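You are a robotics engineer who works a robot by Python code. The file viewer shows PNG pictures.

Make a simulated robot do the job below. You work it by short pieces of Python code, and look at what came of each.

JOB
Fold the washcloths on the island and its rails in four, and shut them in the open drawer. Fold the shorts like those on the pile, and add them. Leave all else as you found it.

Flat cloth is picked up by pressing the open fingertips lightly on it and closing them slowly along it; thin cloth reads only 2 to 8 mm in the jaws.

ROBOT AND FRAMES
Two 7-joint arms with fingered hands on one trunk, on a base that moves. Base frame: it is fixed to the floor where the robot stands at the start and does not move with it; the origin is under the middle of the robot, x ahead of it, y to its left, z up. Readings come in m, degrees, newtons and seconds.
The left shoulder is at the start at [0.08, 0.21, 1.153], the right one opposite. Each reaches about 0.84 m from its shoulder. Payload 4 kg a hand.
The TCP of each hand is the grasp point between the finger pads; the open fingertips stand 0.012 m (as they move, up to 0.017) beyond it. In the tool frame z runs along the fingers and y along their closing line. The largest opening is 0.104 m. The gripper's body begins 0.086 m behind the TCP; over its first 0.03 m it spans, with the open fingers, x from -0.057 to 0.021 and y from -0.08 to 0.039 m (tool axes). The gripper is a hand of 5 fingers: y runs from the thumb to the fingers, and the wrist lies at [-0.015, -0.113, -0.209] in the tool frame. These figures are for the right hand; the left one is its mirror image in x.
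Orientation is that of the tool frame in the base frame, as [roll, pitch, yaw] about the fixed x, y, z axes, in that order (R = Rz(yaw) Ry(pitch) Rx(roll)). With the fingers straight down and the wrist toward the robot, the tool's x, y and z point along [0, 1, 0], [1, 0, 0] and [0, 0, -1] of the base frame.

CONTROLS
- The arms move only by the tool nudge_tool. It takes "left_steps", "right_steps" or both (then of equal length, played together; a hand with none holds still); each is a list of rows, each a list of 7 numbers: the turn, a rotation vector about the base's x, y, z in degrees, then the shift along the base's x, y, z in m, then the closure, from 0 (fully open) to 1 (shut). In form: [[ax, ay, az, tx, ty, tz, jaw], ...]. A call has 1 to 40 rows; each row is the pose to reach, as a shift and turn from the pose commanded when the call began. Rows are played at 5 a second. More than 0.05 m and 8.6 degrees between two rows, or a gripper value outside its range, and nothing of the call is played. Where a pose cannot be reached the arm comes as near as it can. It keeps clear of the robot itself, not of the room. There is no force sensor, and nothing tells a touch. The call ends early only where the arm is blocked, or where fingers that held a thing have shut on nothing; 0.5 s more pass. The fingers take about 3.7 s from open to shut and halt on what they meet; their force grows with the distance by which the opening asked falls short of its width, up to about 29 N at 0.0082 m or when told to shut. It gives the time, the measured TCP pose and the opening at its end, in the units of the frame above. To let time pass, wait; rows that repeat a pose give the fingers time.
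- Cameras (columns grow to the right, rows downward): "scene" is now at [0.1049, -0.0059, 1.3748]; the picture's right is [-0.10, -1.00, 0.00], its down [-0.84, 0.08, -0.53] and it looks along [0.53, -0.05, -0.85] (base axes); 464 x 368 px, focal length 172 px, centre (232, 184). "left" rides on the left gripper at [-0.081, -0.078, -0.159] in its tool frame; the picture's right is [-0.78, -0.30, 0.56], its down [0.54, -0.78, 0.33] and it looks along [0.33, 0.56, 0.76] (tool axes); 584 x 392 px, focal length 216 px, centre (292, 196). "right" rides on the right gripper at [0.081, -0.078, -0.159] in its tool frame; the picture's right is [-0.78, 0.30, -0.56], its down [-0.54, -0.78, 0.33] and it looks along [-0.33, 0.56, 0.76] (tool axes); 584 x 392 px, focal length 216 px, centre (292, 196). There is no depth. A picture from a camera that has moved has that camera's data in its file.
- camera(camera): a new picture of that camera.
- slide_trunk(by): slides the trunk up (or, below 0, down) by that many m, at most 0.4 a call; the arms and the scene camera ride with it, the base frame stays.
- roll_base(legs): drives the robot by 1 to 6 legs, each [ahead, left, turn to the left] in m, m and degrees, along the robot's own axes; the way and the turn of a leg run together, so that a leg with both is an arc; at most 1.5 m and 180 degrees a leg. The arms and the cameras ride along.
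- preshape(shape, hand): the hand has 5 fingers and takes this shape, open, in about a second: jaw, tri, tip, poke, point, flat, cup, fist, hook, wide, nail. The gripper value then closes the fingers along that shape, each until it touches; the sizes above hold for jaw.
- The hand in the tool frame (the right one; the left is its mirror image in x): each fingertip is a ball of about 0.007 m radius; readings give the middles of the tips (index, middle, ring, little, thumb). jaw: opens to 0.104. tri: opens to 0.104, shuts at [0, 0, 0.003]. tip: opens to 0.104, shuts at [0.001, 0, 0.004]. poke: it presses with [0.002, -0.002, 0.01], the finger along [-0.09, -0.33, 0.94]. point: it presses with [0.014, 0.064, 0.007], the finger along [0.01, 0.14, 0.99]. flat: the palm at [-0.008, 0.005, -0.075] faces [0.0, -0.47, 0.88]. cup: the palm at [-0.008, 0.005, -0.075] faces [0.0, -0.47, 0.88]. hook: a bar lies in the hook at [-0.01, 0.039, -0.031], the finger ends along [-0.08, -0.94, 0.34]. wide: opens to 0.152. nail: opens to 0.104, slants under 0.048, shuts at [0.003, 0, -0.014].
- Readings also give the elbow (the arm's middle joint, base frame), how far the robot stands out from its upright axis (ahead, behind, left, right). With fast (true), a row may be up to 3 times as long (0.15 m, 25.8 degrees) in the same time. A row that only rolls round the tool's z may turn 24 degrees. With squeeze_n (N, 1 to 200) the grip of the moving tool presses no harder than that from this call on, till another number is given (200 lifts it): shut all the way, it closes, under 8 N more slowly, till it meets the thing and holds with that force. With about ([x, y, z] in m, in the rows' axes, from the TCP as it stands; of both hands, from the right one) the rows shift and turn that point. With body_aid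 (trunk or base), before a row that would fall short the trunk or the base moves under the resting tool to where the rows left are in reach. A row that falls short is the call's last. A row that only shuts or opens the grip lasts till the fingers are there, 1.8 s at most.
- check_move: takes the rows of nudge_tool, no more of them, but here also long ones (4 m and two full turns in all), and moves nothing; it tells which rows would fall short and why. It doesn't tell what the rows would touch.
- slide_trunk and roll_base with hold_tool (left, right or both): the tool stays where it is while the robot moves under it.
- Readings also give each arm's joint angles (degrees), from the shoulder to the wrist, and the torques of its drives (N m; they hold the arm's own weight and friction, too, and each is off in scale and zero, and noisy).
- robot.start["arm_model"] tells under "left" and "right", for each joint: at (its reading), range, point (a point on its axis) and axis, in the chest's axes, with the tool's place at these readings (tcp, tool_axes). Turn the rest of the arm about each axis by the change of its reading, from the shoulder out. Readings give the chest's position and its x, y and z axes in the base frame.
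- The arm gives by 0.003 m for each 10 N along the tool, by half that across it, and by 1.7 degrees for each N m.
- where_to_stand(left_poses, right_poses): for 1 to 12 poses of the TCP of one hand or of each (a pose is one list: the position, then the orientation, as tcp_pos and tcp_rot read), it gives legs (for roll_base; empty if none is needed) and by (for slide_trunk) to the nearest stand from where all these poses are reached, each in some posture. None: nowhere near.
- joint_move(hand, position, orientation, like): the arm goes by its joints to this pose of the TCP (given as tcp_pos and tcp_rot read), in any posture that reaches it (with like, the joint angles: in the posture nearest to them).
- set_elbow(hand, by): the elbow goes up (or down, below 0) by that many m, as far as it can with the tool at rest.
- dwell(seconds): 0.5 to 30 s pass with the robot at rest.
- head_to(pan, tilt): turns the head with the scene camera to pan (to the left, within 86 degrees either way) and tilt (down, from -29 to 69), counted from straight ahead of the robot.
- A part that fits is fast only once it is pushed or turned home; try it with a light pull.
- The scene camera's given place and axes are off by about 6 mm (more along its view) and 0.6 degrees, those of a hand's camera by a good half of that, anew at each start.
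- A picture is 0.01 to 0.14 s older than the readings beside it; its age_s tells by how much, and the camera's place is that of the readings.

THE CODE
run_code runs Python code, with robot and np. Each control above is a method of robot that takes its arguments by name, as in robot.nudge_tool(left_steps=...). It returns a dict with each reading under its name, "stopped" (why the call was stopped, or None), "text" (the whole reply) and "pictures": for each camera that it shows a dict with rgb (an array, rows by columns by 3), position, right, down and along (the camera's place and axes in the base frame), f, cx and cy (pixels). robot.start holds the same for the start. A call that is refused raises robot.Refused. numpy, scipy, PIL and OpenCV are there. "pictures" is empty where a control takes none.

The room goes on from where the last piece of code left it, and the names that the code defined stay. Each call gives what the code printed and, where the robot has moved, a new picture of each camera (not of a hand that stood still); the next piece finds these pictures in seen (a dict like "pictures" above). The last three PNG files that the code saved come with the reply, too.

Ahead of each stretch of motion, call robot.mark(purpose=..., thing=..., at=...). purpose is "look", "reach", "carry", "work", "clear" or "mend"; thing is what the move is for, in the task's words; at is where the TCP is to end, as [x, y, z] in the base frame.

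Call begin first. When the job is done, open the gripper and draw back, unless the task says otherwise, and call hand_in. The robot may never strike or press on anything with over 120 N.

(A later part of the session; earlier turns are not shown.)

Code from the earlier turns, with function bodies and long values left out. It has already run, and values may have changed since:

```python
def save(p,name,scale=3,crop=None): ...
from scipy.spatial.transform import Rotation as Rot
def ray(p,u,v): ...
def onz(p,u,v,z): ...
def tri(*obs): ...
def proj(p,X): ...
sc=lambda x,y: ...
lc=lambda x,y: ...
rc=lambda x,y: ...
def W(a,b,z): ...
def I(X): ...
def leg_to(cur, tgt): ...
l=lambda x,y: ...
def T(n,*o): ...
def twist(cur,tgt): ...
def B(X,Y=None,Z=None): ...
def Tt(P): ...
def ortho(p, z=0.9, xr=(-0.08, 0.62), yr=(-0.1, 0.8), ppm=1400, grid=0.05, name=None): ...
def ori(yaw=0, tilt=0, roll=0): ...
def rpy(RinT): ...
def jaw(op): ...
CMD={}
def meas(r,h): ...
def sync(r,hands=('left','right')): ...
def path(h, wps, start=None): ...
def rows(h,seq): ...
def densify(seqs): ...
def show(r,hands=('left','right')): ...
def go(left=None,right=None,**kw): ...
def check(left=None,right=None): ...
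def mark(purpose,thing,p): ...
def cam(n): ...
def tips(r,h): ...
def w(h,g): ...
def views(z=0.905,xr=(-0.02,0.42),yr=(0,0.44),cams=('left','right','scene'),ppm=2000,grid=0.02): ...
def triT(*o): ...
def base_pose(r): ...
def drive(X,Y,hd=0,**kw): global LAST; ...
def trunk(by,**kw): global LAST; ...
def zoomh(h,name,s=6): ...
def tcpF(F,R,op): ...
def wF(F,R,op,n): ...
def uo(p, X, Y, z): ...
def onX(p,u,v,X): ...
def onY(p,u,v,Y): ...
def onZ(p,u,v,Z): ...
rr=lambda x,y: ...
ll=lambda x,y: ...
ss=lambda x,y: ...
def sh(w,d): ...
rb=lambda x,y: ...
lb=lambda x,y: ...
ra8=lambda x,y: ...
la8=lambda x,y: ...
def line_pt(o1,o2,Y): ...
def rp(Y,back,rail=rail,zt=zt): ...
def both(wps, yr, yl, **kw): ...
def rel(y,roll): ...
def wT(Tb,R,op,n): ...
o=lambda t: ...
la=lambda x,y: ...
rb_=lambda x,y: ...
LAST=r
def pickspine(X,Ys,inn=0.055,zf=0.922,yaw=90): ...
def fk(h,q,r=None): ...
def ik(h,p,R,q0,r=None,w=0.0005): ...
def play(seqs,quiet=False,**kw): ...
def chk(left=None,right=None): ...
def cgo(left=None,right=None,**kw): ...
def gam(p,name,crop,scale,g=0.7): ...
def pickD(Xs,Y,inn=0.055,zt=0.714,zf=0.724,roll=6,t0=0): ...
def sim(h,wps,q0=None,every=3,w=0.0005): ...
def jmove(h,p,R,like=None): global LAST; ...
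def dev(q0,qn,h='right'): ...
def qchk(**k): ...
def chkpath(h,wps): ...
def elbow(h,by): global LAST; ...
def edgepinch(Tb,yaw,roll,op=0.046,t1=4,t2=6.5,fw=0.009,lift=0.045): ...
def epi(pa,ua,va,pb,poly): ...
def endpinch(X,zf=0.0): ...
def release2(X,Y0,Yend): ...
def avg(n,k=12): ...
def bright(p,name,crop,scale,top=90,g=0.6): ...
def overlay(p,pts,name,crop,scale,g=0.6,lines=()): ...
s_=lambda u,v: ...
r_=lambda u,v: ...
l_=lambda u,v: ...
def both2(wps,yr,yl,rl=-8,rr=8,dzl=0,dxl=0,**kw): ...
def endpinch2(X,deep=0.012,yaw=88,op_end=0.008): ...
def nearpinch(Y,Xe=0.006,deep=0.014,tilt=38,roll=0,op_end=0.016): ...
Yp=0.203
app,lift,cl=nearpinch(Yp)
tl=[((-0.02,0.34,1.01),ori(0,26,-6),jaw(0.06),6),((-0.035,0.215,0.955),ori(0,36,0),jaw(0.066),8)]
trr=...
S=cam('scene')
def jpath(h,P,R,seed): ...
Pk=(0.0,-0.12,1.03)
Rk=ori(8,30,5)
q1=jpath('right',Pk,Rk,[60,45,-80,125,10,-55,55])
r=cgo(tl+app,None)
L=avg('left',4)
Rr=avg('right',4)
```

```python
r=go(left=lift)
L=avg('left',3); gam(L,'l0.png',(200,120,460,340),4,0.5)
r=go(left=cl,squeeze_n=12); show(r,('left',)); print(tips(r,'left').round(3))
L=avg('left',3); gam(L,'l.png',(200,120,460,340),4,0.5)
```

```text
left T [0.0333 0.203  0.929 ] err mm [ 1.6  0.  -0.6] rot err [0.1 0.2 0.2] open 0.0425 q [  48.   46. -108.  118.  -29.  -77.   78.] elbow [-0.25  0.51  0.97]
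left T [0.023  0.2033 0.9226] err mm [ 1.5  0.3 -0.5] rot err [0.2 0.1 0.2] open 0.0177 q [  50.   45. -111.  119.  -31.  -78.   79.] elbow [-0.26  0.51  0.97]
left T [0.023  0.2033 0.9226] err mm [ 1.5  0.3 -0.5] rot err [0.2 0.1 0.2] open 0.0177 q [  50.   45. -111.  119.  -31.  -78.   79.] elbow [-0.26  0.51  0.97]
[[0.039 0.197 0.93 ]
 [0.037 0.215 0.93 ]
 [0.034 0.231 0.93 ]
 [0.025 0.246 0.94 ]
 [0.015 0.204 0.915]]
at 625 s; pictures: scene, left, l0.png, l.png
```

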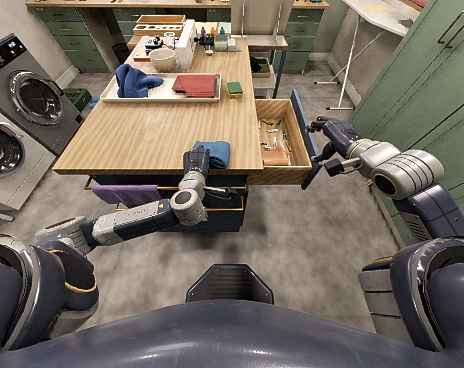

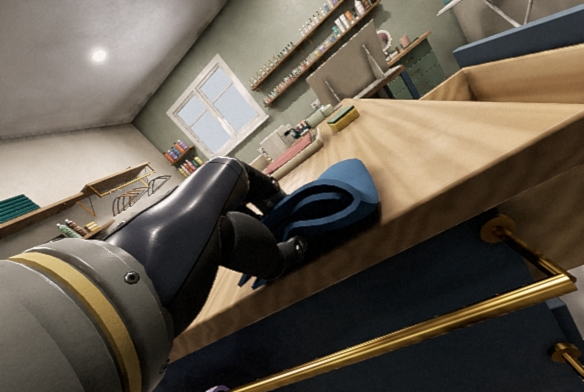

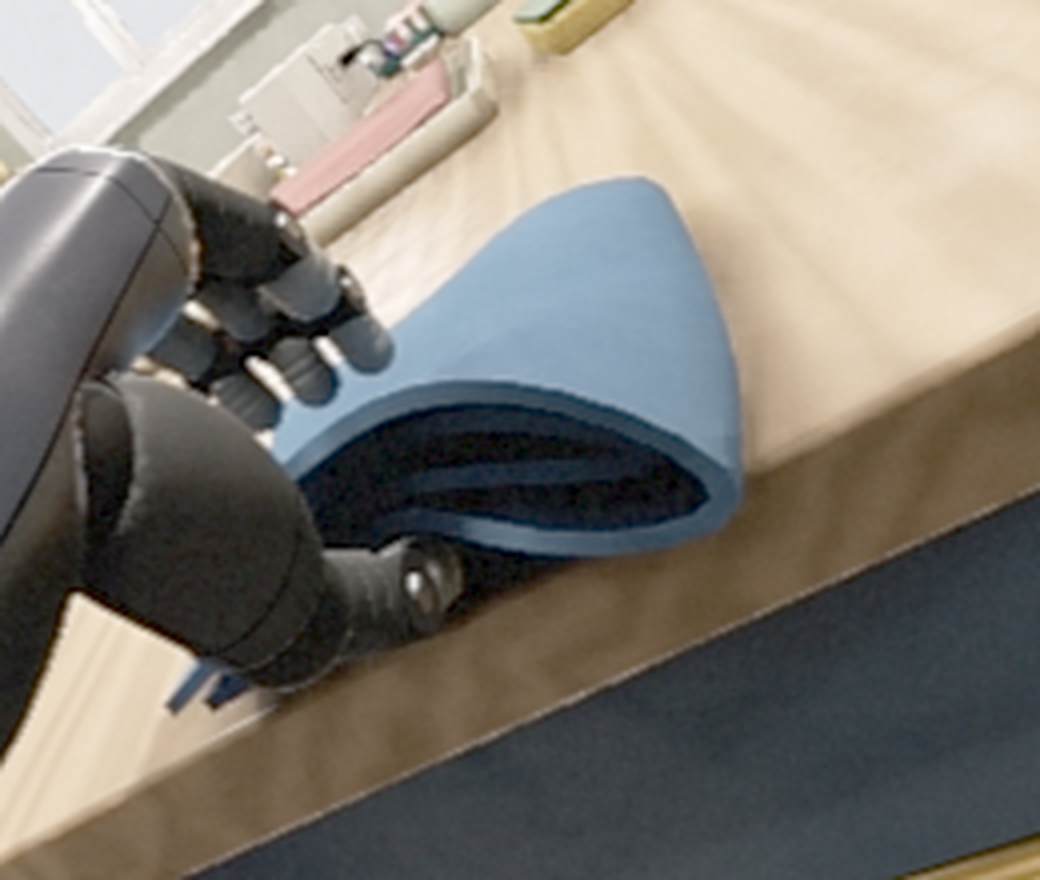

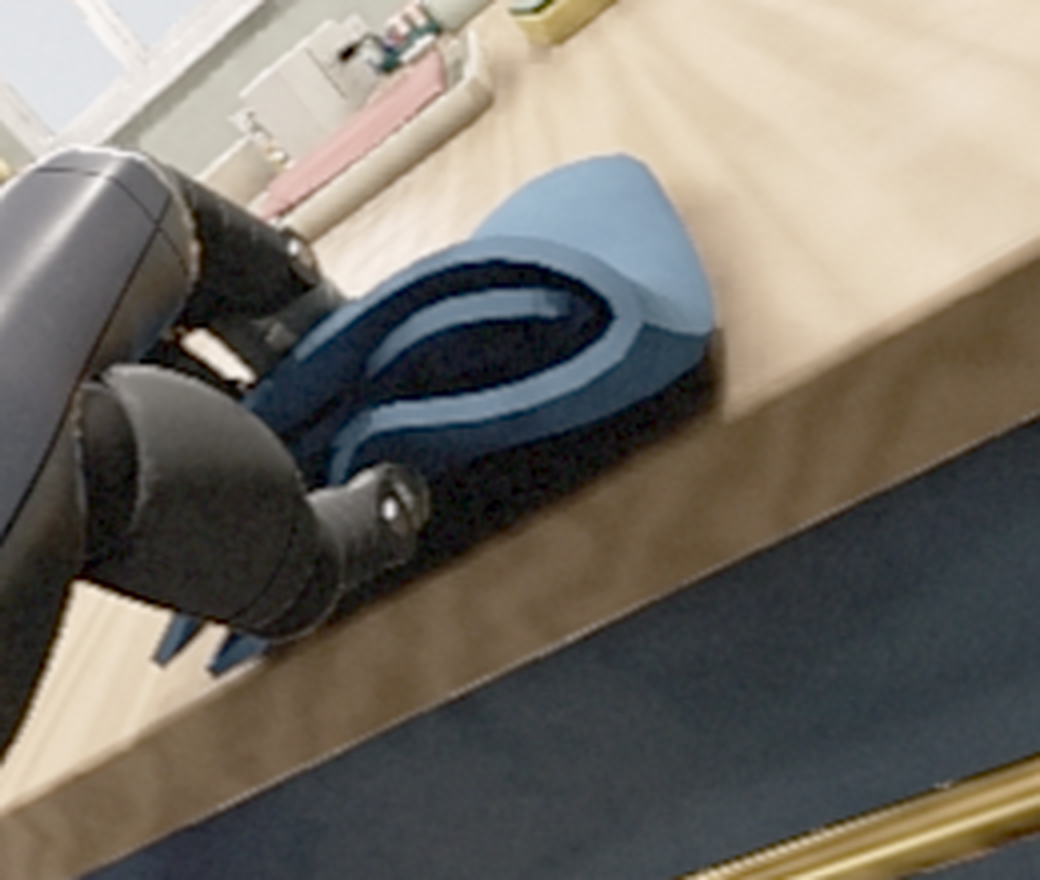

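```python
mark('carry','folded blue washcloth',(0.09,0.2,1.06))
r=cgo([((0.035,Yp,0.96),ori(0,38,0),1,4),((0.065,Yp,1.02),ori(0,36,0),1,4),((0.10,0.195,1.065),ori(0,34,0),1,4)],None); show(r,('left',))
L=avg('left',4); Rr=avg('right',4); S=avg('scene',4)
gam(L,'l.png',(180,100,460,380),4,0.55); gam(Rr,'r.png',(0,0,260,200),4.5,0.6); gam(S,'s.png',(150,70,280,180),7,0.6)
```

```text
left T [0.1016 0.1943 1.0639] err mm [ 1.6 -0.7 -1.1] rot err [0.2 0.2 0.1] open 0.0177 q [ 28.  65. -71. 112.   5. -86.  61.] elbow [-0.16  0.47  1.04]
left T [0.1016 0.1943 1.0639] err mm [ 1.6 -0.7 -1.1] rot err [0.2 0.2 0.1] open 0.0177 q [ 28.  65. -71. 112.   5. -86.  61.] elbow [-0.16  0.47  1.04]
at 629 s; pictures: scene, left, l.png, r.png, s.png
```

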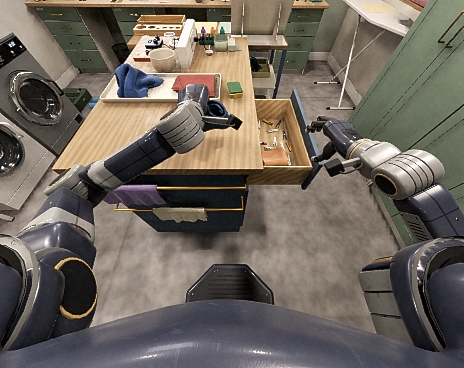

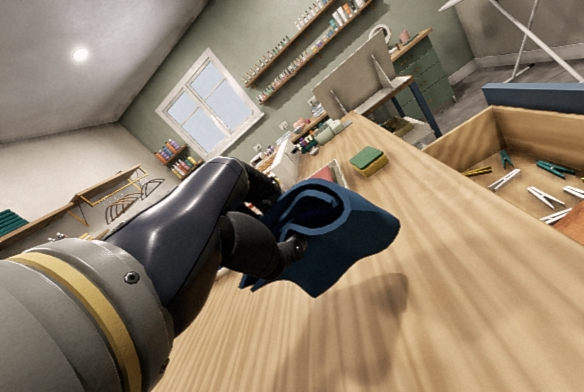

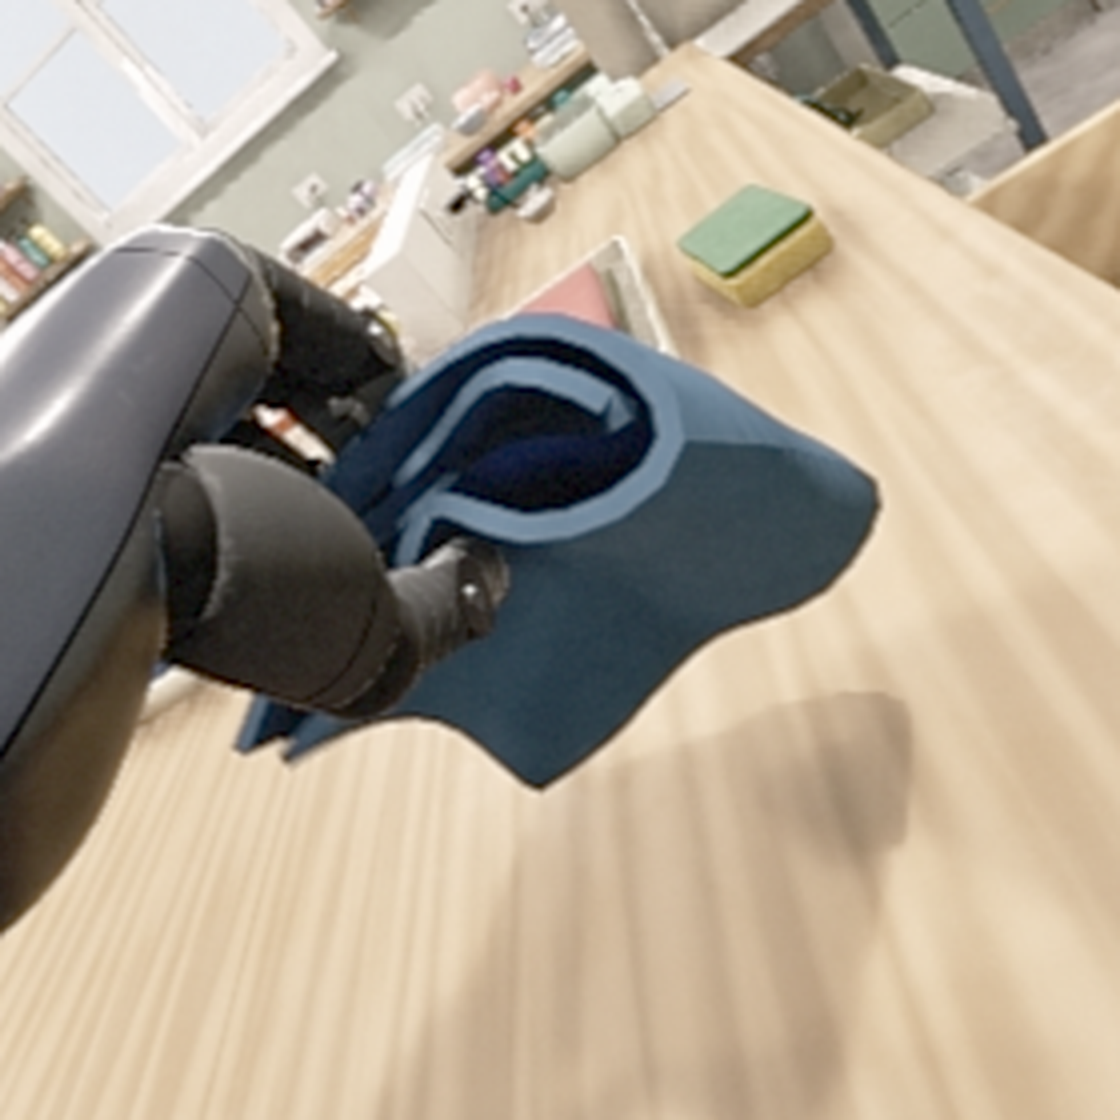

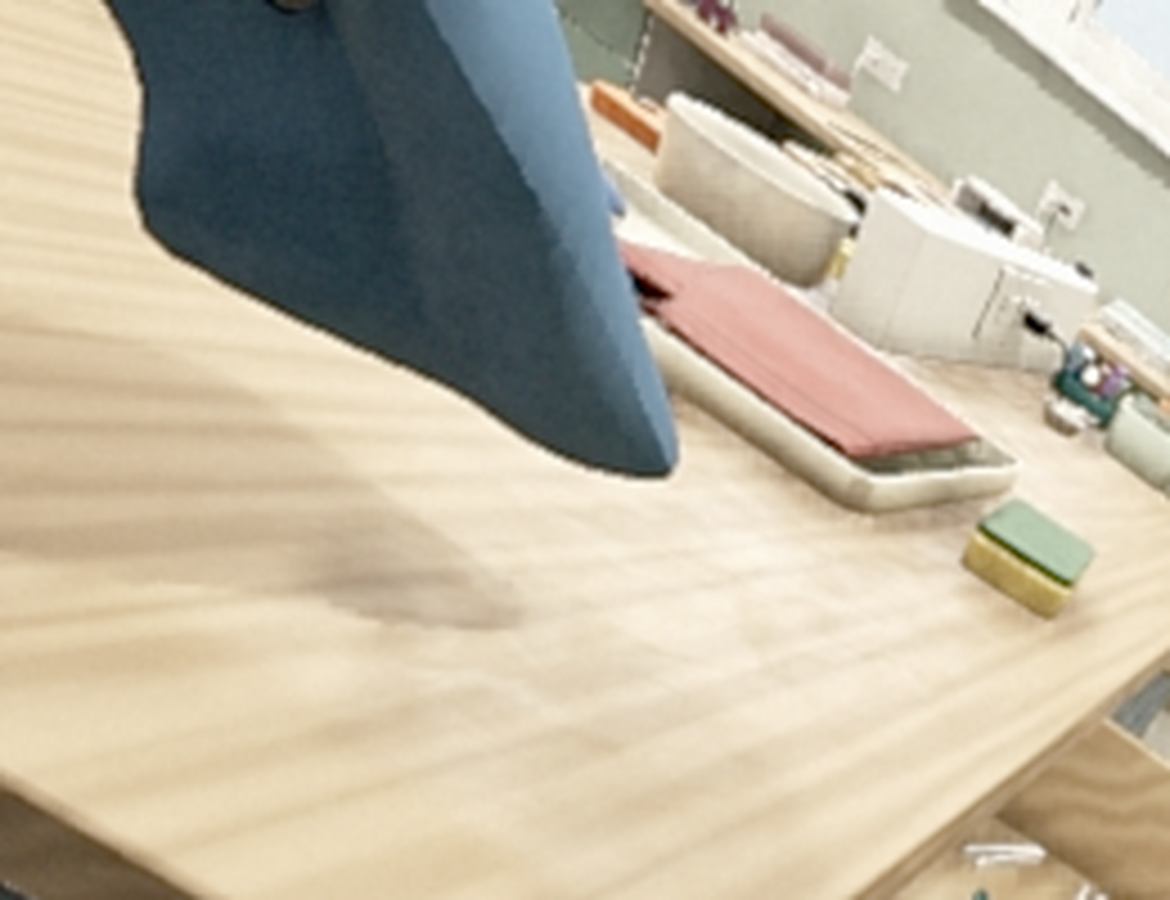

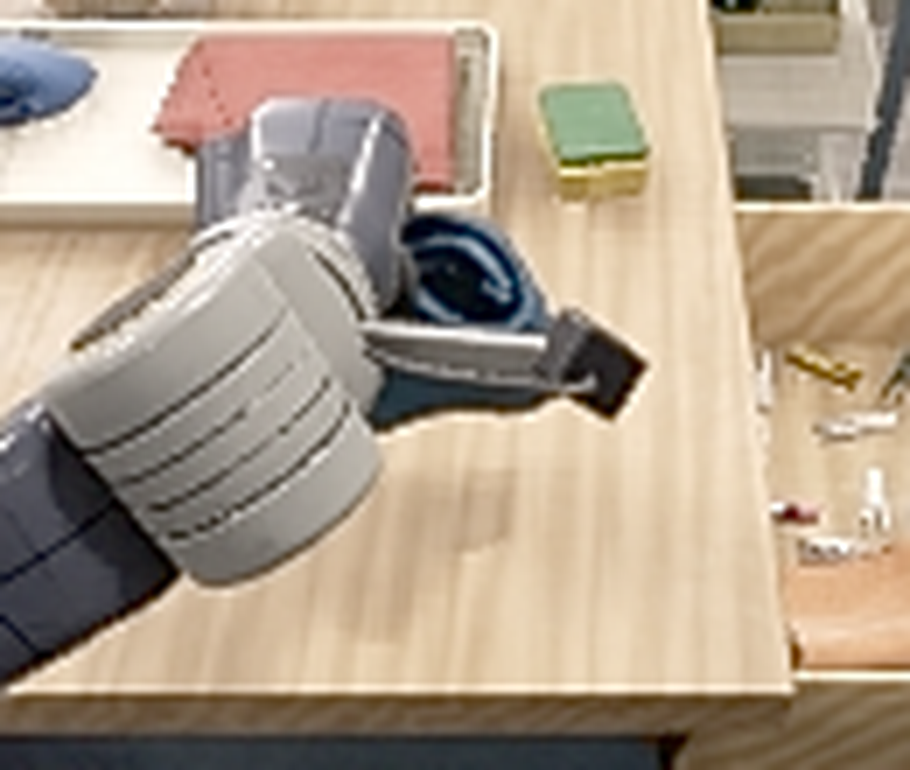

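```python
c1=triT((L,180+540/4,100+790/4),(Rr,148/4.5,228/4.5)); c2=triT((L,180+876/4,100+505/4),(Rr,668/4.5,474/4.5)); print(c1,c2)
pL=CMD['left'][0]; print(c1[0]-pL,c2[0]-pL)
ortho(Rr,0.686,(0.08,0.58),(-0.25,0.08),2000,0.02,'a.png'); ortho(S,0.686,(0.08,0.58),(-0.25,0.08),2000,0.02,'b.png');
Dpegs0=(Rr,S)
```

```text
(array([0.107, 0.234, 0.979]), [0.0035, 0.0035]) (array([0.143, 0.119, 0.985]), [0.0003, 0.0003])
[ 0.007  0.039 -0.086] [ 0.043 -0.076 -0.08 ]
at 629 s; pictures: a.png, b.png
```

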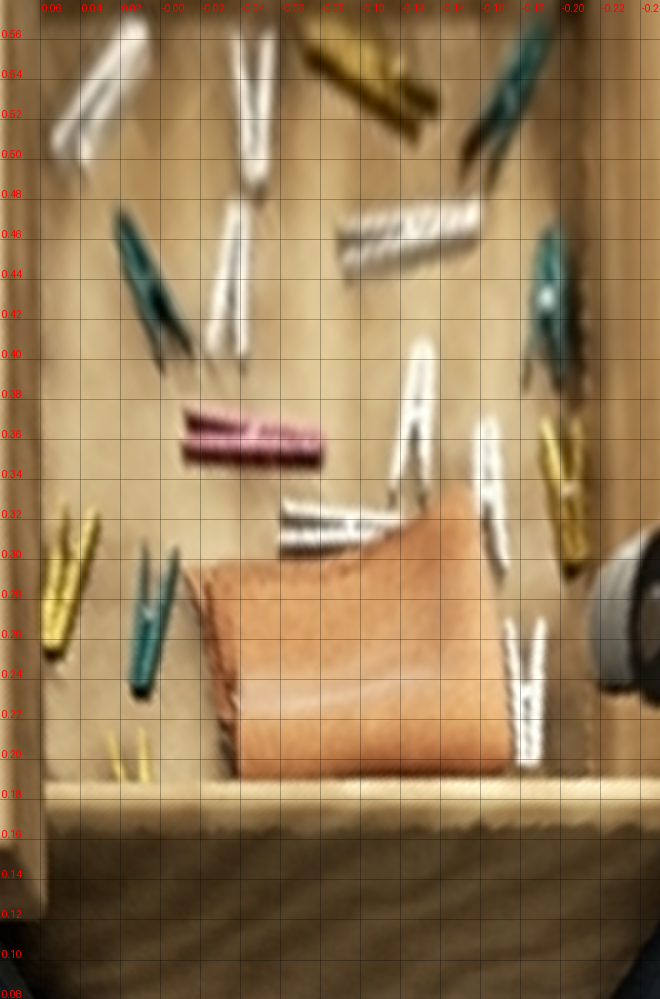

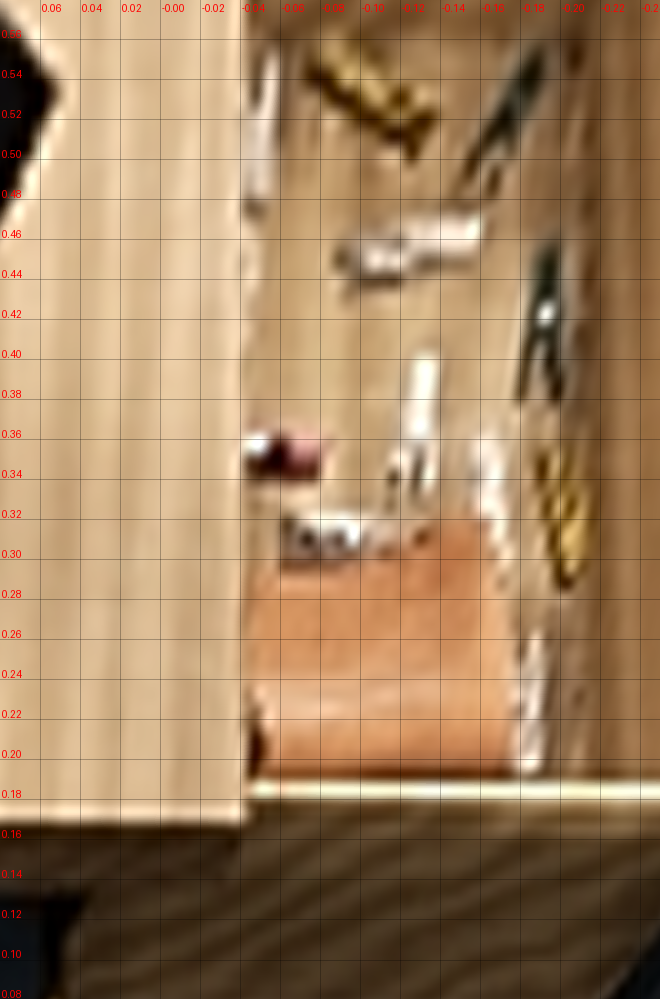

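```python
def simbase(h,wps,bX,bY,dz=0,q0=None,n=4,pr=True,start=None):
    bp=base_pose(LAST); off=np.array([bp[0]-bX,bp[1]-bY,-dz])
    q=np.array(LAST[h+'_joint angles']) if q0 is None else np.array(q0,float)
    p0,R0_=(CMD[h][0]-off,CMD[h][1]) if start is None else start
    out=[]
    for w in wps:
        p1=np.array(w[0],float);R1=w[1]; d=(R1*R0_.inv()).as_rotvec()
        for s in np.linspace(0,1,n+1)[1:]:
            q,e=ik(h,p0+(p1-p0)*s+off,Rot.from_rotvec(d*s)*R0_,q)
        pts=fk(h,q)[2]-off; el,wr_=pts[3],pts[5]
        s_=(0.095-wr_[0])/(el[0]-wr_[0]); x=wr_+(el-wr_)*s_
        if pr: print(p1.round(3),q.round(0),round(e,3),'elb',el.round(2),'wr',wr_.round(2),'fore@.095',x[1:].round(3))
        p0,R0_=p1,R1
    return q
Yd=-0.092
lay=[((0.40,Yd,0.95),ori(0,40,2),1,6),((0.485,Yd,0.80),ori(0,42,2),1,6),((0.475,Yd,0.773),ori(0,42,2),1,2),((0.432,Yd,0.742),ori(0,34,2),1,3),((0.416,Yd,0.713),ori(0,27,2),1,3)]
for bY in (-0.2,-0.3):
    print(bY); simbase('left',lay,-0.30,bY)
```

```text
-0.2
[ 0.4   -0.092  0.95 ] [ 29.  56. -79.  81. -15. -51.  73.] 0.0 elb [-0.01  0.15  1.01] wr [ 0.18 -0.08  1.04] fore@.095 [0.017 1.024]
[ 0.485 -0.092  0.8  ] [  6.  55. -80.  29. -50. -30. 121.] 0.0 elb [0.02 0.05 1.  ] wr [ 0.26 -0.08  0.88] fore@.095 [0.011 0.964]
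[ 0.475 -0.092  0.773] [  4.  53. -82.  25. -56. -31. 129.] 0.0 elb [0.02 0.04 0.99] wr [ 0.25 -0.08  0.85] fore@.095 [0.001 0.947]
[ 0.432 -0.092  0.742] [ 12.  49. -81.  38. -40. -32. 108.] 0.0 elb [-0.    0.07  0.98] wr [ 0.22 -0.08  0.85] fore@.095 [0.004 0.922]
[ 0.416 -0.092  0.713] [ 11.  49. -81.  37. -28. -30.  98.] 0.0 elb [-0.    0.07  0.98] wr [ 0.22 -0.08  0.85] fore@.095 [0.003 0.919]
-0.3
[ 0.4   -0.092  0.95 ] [ 45.  55. -79.  84.  -9. -40.  63.] 0.0 elb [-0.06  0.09  1.  ] wr [ 0.18 -0.08  1.04] fore@.095 [-0.022  1.024]
[ 0.485 -0.092  0.8  ] [ 19.  51. -71.  33. -70. -20. 127.] 0.0 elb [-0.01  0.    0.98] wr [ 0.26 -0.08  0.88] fore@.095 [-0.03   0.944]
[ 0.475 -0.092  0.773] [ 18.  50. -75.  30. -78. -22. 138.] 0.0 elb [-0.01 -0.    0.98] wr [ 0.25 -0.08  0.85] fore@.095 [-0.035  0.929]
[ 0.432 -0.092  0.742] [ 27.  46. -76.  42. -51. -20. 107.] 0.0 elb [-0.04  0.02  0.96] wr [ 0.22 -0.08  0.85] fore@.095 [-0.033  0.906]
[ 0.416 -0.092  0.713] [ 27.  47. -82.  41. -32. -20.  94.] 0.0 elb [-0.03  0.03  0.97] wr [ 0.22 -0.08  0.85] fore@.095 [-0.03   0.909]
at 629 s; pictures: none, as the robot has not moved
```

```python
simbase('left',lay,-0.29,-0.44)
mark('carry','folded blue washcloth to the drawer',(0.28,-0.092,1.065))
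r=drive(-0.29,-0.168,0); show(r,('left',))
r=drive(-0.29,-0.44,0,hold_tool='left'); show(r)
```

```text
[ 0.4   -0.092  0.95 ] [ 63.  60. -83.  79.  10. -21.  49.] 0.0 elb [-0.11  0.01  1.02] wr [ 0.18 -0.08  1.04] fore@.095 [-0.057  1.033]
[ 0.485 -0.092  0.8  ] [ 29.  49. -44.  27.  -3.  11.  34.] 0.0 elb [-0.03 -0.12  0.97] wr [ 0.26 -0.08  0.88] fore@.095 [-0.102  0.93 ]
[ 0.475 -0.092  0.773] [ 27.  47. -41.  23.  -2.  16.  30.] 0.0 elb [-0.03 -0.12  0.96] wr [ 0.25 -0.08  0.85] fore@.095 [-0.107  0.913]
[ 0.432 -0.092  0.742] [ 38.  43. -59.  36.  -3.   4.  40.] 0.0 elb [-0.06 -0.09  0.95] wr [ 0.22 -0.08  0.85] fore@.095 [-0.089  0.896]
[ 0.416 -0.092  0.713] [ 40.  47. -74.  36.   3.  -0.  47.] 0.0 elb [-0.06 -0.08  0.97] wr [ 0.22 -0.08  0.85] fore@.095 [-0.081  0.902]
base [-0.292 -0.163 -0.1  ] None
left T [ 0.2801 -0.0857  1.064 ] err mm [0. 0. 0.] rot err [0. 0. 0.] open 0.0177 q [ 28.  64. -71. 112.   4. -86.  61.] elbow [0.02 0.19 1.04]
base [-0.285 -0.442  0.1  ] None
left T [ 0.28   -0.0889  1.0645] err mm [0. 0. 0.] rot err [0. 0. 0.] open 0.0177 q [ 79.  63. -69. 109.  43. -50.  24.] elbow [-0.18  0.03  1.03]
right T [ 0.1823 -0.681   1.0306] err mm [0. 0. 0.] rot err [0. 0. 0.] open 0.068 q [ 90.  60. -82. 131.  45. -52.  30.] elbow [-0.23 -0.91  1.02]
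at 638 s; pictures: scene, right, left
```

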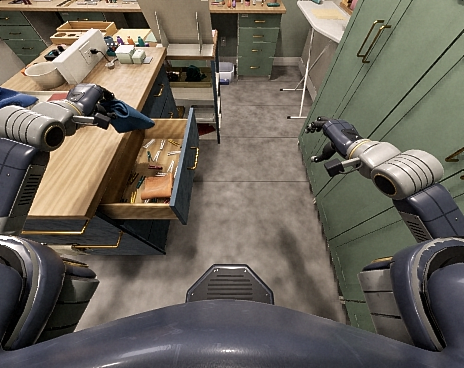

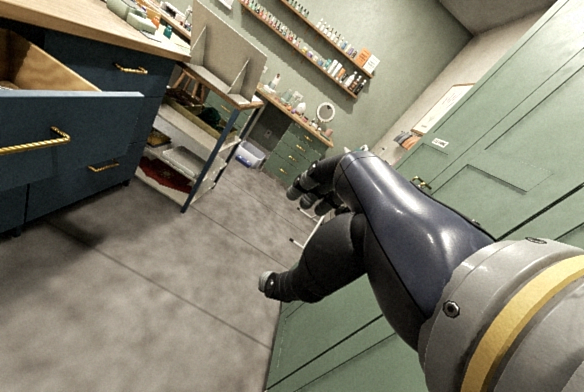

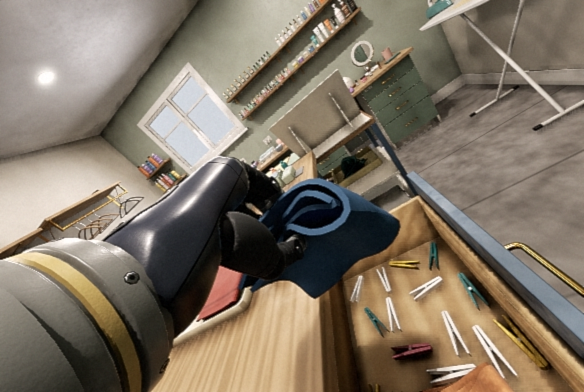

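```python
L=avg('left',4); S=avg('scene',4)
ortho(L,0.686,(0.08,0.60),(-0.27,0.1),2000,0.02,'a.png'); ortho(S,0.686,(0.08,0.60),(-0.27,0.1),2000,0.02,'b.png'); ortho(S,0.9,(-0.05,0.60),(-0.27,0.2),1600,0.02,'c.png')
Yd=-0.092
lay=[((0.40,Yd,0.95),ori(4,40,6),1,6),((0.48,Yd,0.805),ori(4,42,6),1,7),((0.472,Yd,0.776),ori(4,42,6),1,2),((0.432,Yd,0.744),ori(4,35,5),1,4),((0.416,Yd,0.714),ori(4,28,4),1,4)]
sim('left',lay,every=2); print(chkpath('left',lay))
```

```text
[ 0.3  -0.09  1.04] [ 74.  58. -70. 105.  32. -47.  26.] 0.0 elb [-0.16  0.01  1.01] wr [ 0.09 -0.09  1.15]
[ 0.36 -0.09  1.  ] [ 66.  52. -70.  94.  18. -39.  30.] 0.0 elb [-0.13 -0.01  0.99] wr [ 0.14 -0.1   1.09]
[ 0.4  -0.09  0.95] [ 56.  47. -65.  81.   3. -31.  35.] 0.0 elb [-0.1  -0.05  0.96] wr [ 0.18 -0.11  1.04]
[ 0.43 -0.09  0.91] [ 48.  45. -60.  69.  -5. -22.  39.] 0.0 elb [-0.09 -0.07  0.96] wr [ 0.21 -0.11  0.99]
[ 0.46 -0.09  0.86] [ 37.  43. -49.  54. -16. -12.  44.] 0.0 elb [-0.06 -0.1   0.95] wr [ 0.24 -0.11  0.95]
[ 0.48 -0.09  0.82] [ 23.  42. -24.  40. -29.  -1.  40.] 0.0 elb [-0.04 -0.15  0.94] wr [ 0.25 -0.11  0.9 ]
[ 0.48 -0.09  0.79] [ 16.  42.  -5.  31. -30.   8.  28.] 0.0 elb [-0.03 -0.18  0.94] wr [ 0.25 -0.11  0.87]
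[ 0.46 -0.09  0.77] [ 17.  40.  -7.  31. -30.   8.  29.] 0.0 elb [-0.04 -0.18  0.93] wr [ 0.24 -0.11  0.85]
[ 0.44 -0.09  0.75] [ 25.  37. -24.  37. -28.   2.  38.] 0.0 elb [-0.06 -0.16  0.92] wr [ 0.22 -0.11  0.85]
[ 0.43 -0.09  0.73] [ 31.  37. -38.  39. -23.  -1.  42.] 0.0 elb [-0.07 -0.14  0.93] wr [ 0.22 -0.11  0.85]
[ 0.42 -0.09  0.72] [ 34.  39. -48.  38. -17.  -3.  44.] 0.0 elb [-0.07 -0.12  0.93] wr [ 0.22 -0.11  0.84]
[ 0.42 -0.09  0.71] [ 36.  41. -54.  38. -13.  -5.  45.] 0.0 elb [-0.07 -0.11  0.94] wr [ 0.22 -0.11  0.85]
(True, 'every row is in reach\nleft fingertips at the last pose, as now bent (base frame): [[0.692, -0.089, 0.718], [0.708, -0.083, 0.72], [0.722, -0')
at 638 s; pictures: scene, a.png, b.png, c.png
```

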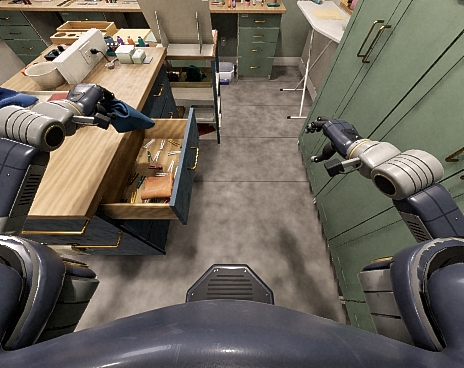

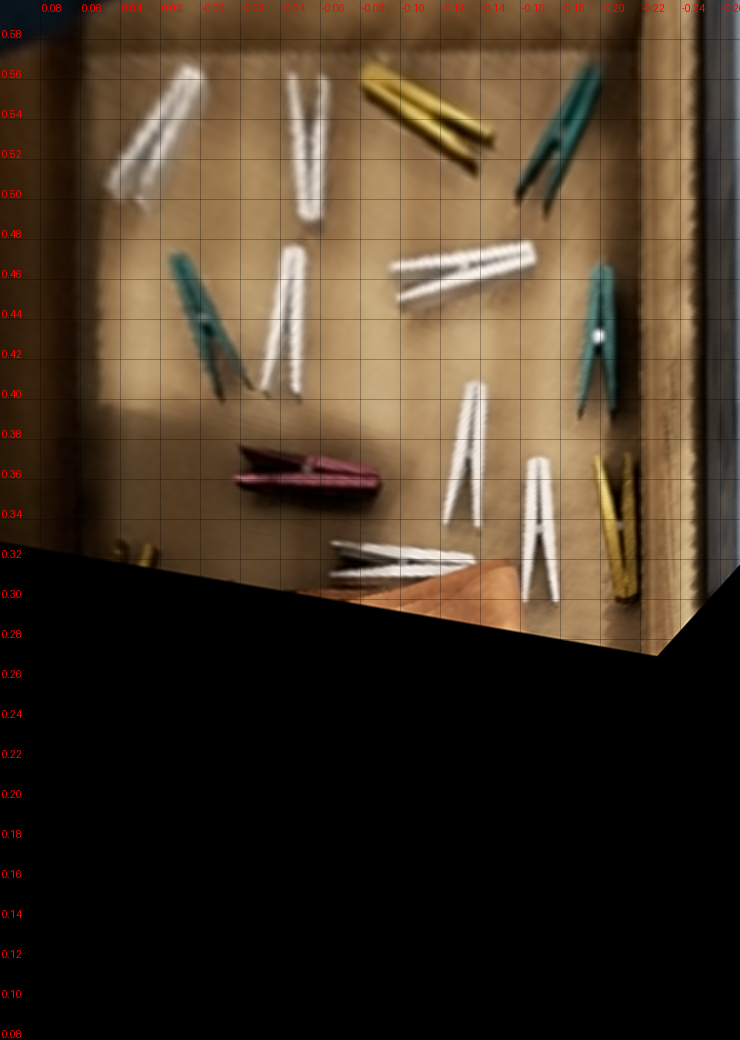

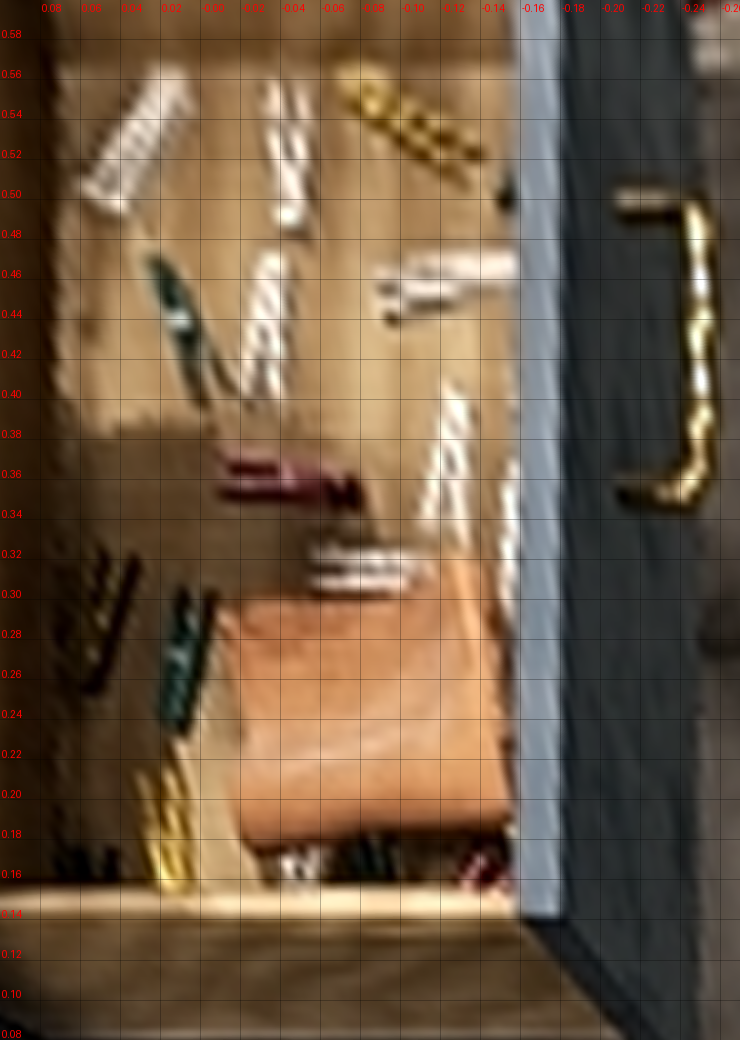

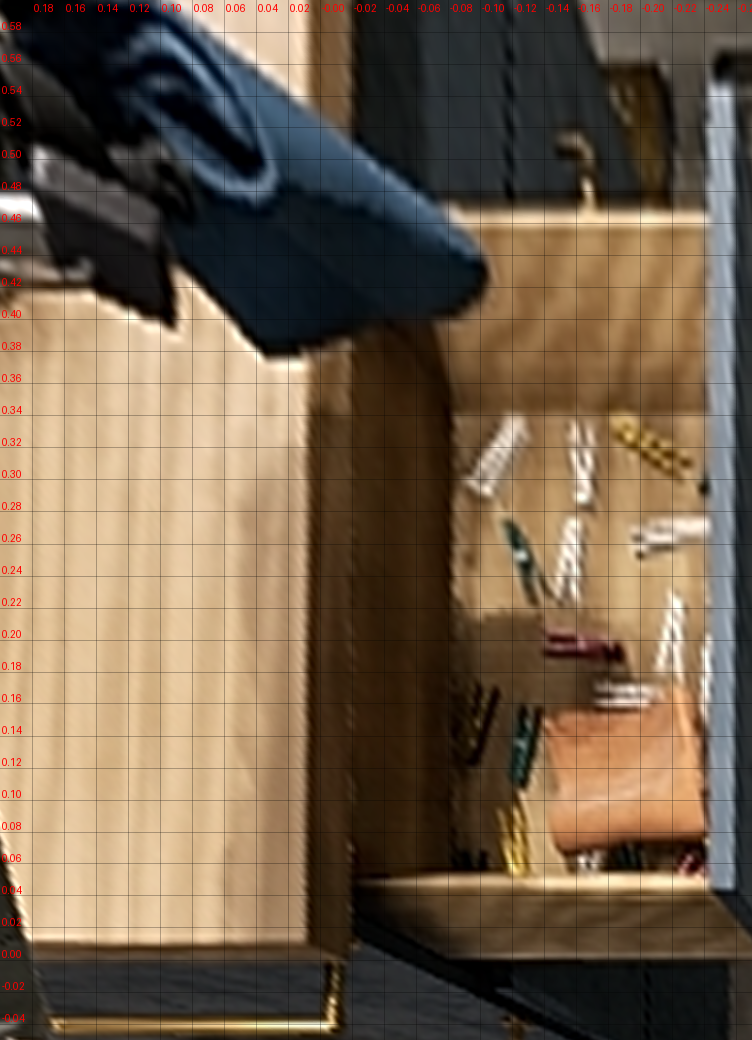

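```python
mark('carry','folded blue washcloth into the drawer',(0.405,Yd,0.714))
r=cgo([((0.39,Yd,0.95),ori(4,40,6),1,6),((0.462,Yd,0.80),ori(4,42,6),1,7)],None); show(r,('left',))
L=avg('left',4); S=avg('scene',4)
gam(L,'l.png',(200,130,480,392),4,0.55); gam(S,'s.png',(60,90,220,230),7,0.6)
```

```text
left T [ 0.4618 -0.0915  0.8011] err mm [-0.2  0.5  1.1] rot err [-0.2  0.   0.2] open 0.0177 q [ 22.  37. -18.  42. -34.   2.  40.] elbow [-0.06 -0.16  0.92]
left T [ 0.4618 -0.0915  0.8011] err mm [-0.2  0.5  1.1] rot err [-0.2  0.   0.2] open 0.0177 q [ 22.  37. -18.  42. -34.   2.  40.] elbow [-0.06 -0.16  0.92]
at 643 s; pictures: scene, left, l.png, s.png
```

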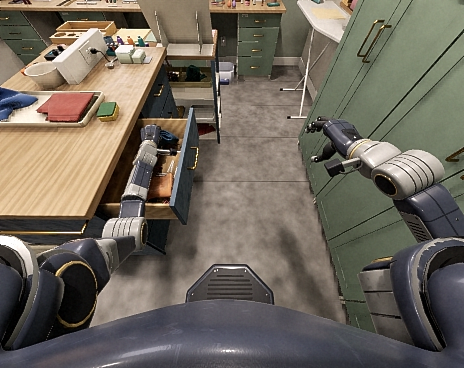

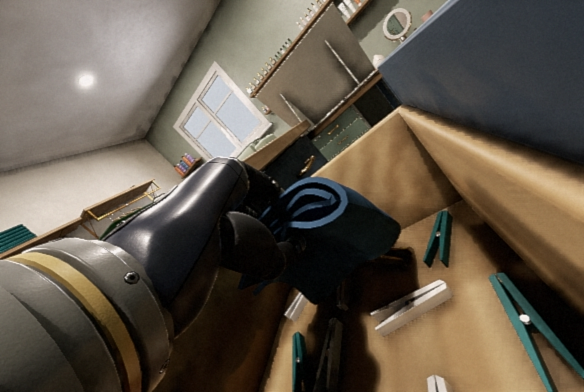

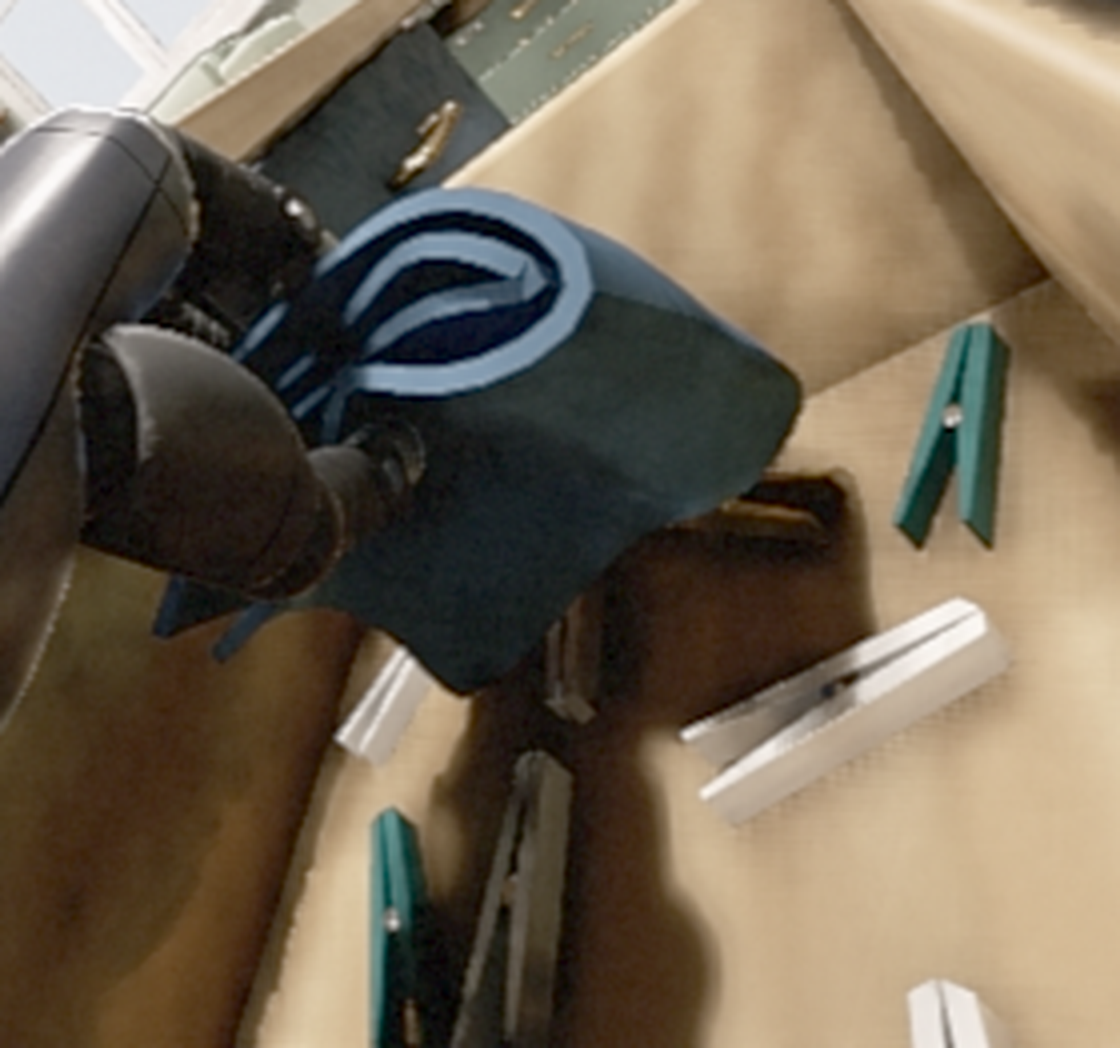

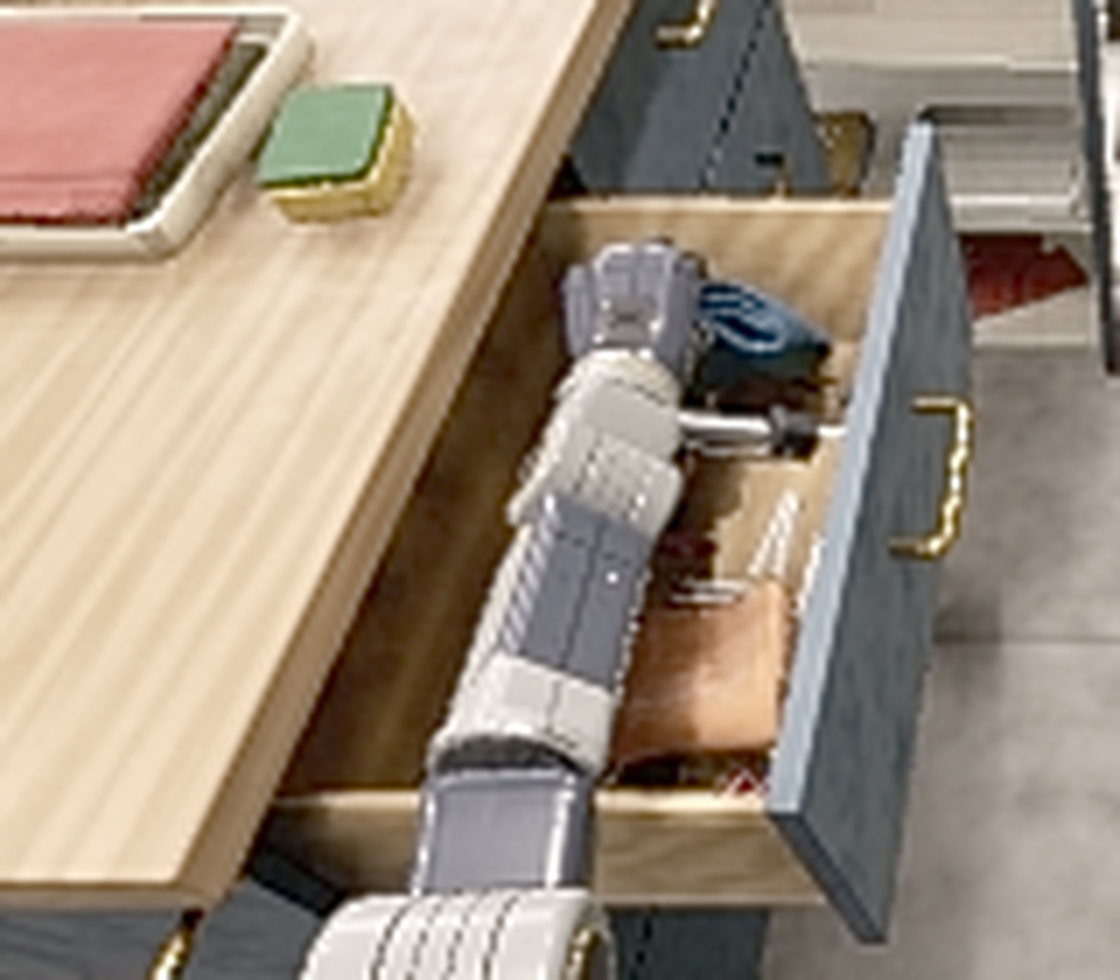

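```python
r=cgo([((0.456,Yd,0.776),ori(4,42,6),1,3),((0.436,Yd,0.758),ori(4,37,5),1,3),((0.418,Yd,0.738),ori(4,31,4),1,3),((0.407,Yd,0.716),ori(4,25,3),1,3)],None); show(r,('left',)); print(tips(r,'left').round(3))
L=avg('left',4); S=avg('scene',4)
gam(L,'l.png',(200,130,480,392),4,0.5); gam(S,'s.png',(110,110,210,200),10,0.6)
```

```text
left T [ 0.4067 -0.0921  0.7179] err mm [-0.3 -0.1  1.9] rot err [-0.3 -0.2 -0.2] open 0.0165 q [ 44.  46. -77.  43.  -8. -10.  59.] elbow [-0.07 -0.07  0.96]
left T [ 0.4067 -0.0921  0.7179] err mm [-0.3 -0.1  1.9] rot err [-0.3 -0.2 -0.2] open 0.0165 q [ 44.  46. -77.  43.  -8. -10.  59.] elbow [-0.07 -0.07  0.96]
[[ 0.423 -0.097  0.721]
 [ 0.421 -0.08   0.723]
 [ 0.416 -0.063  0.723]
 [ 0.409 -0.05   0.736]
 [ 0.398 -0.093  0.711]]
at 646 s; pictures: scene, left, l.png, s.png
```

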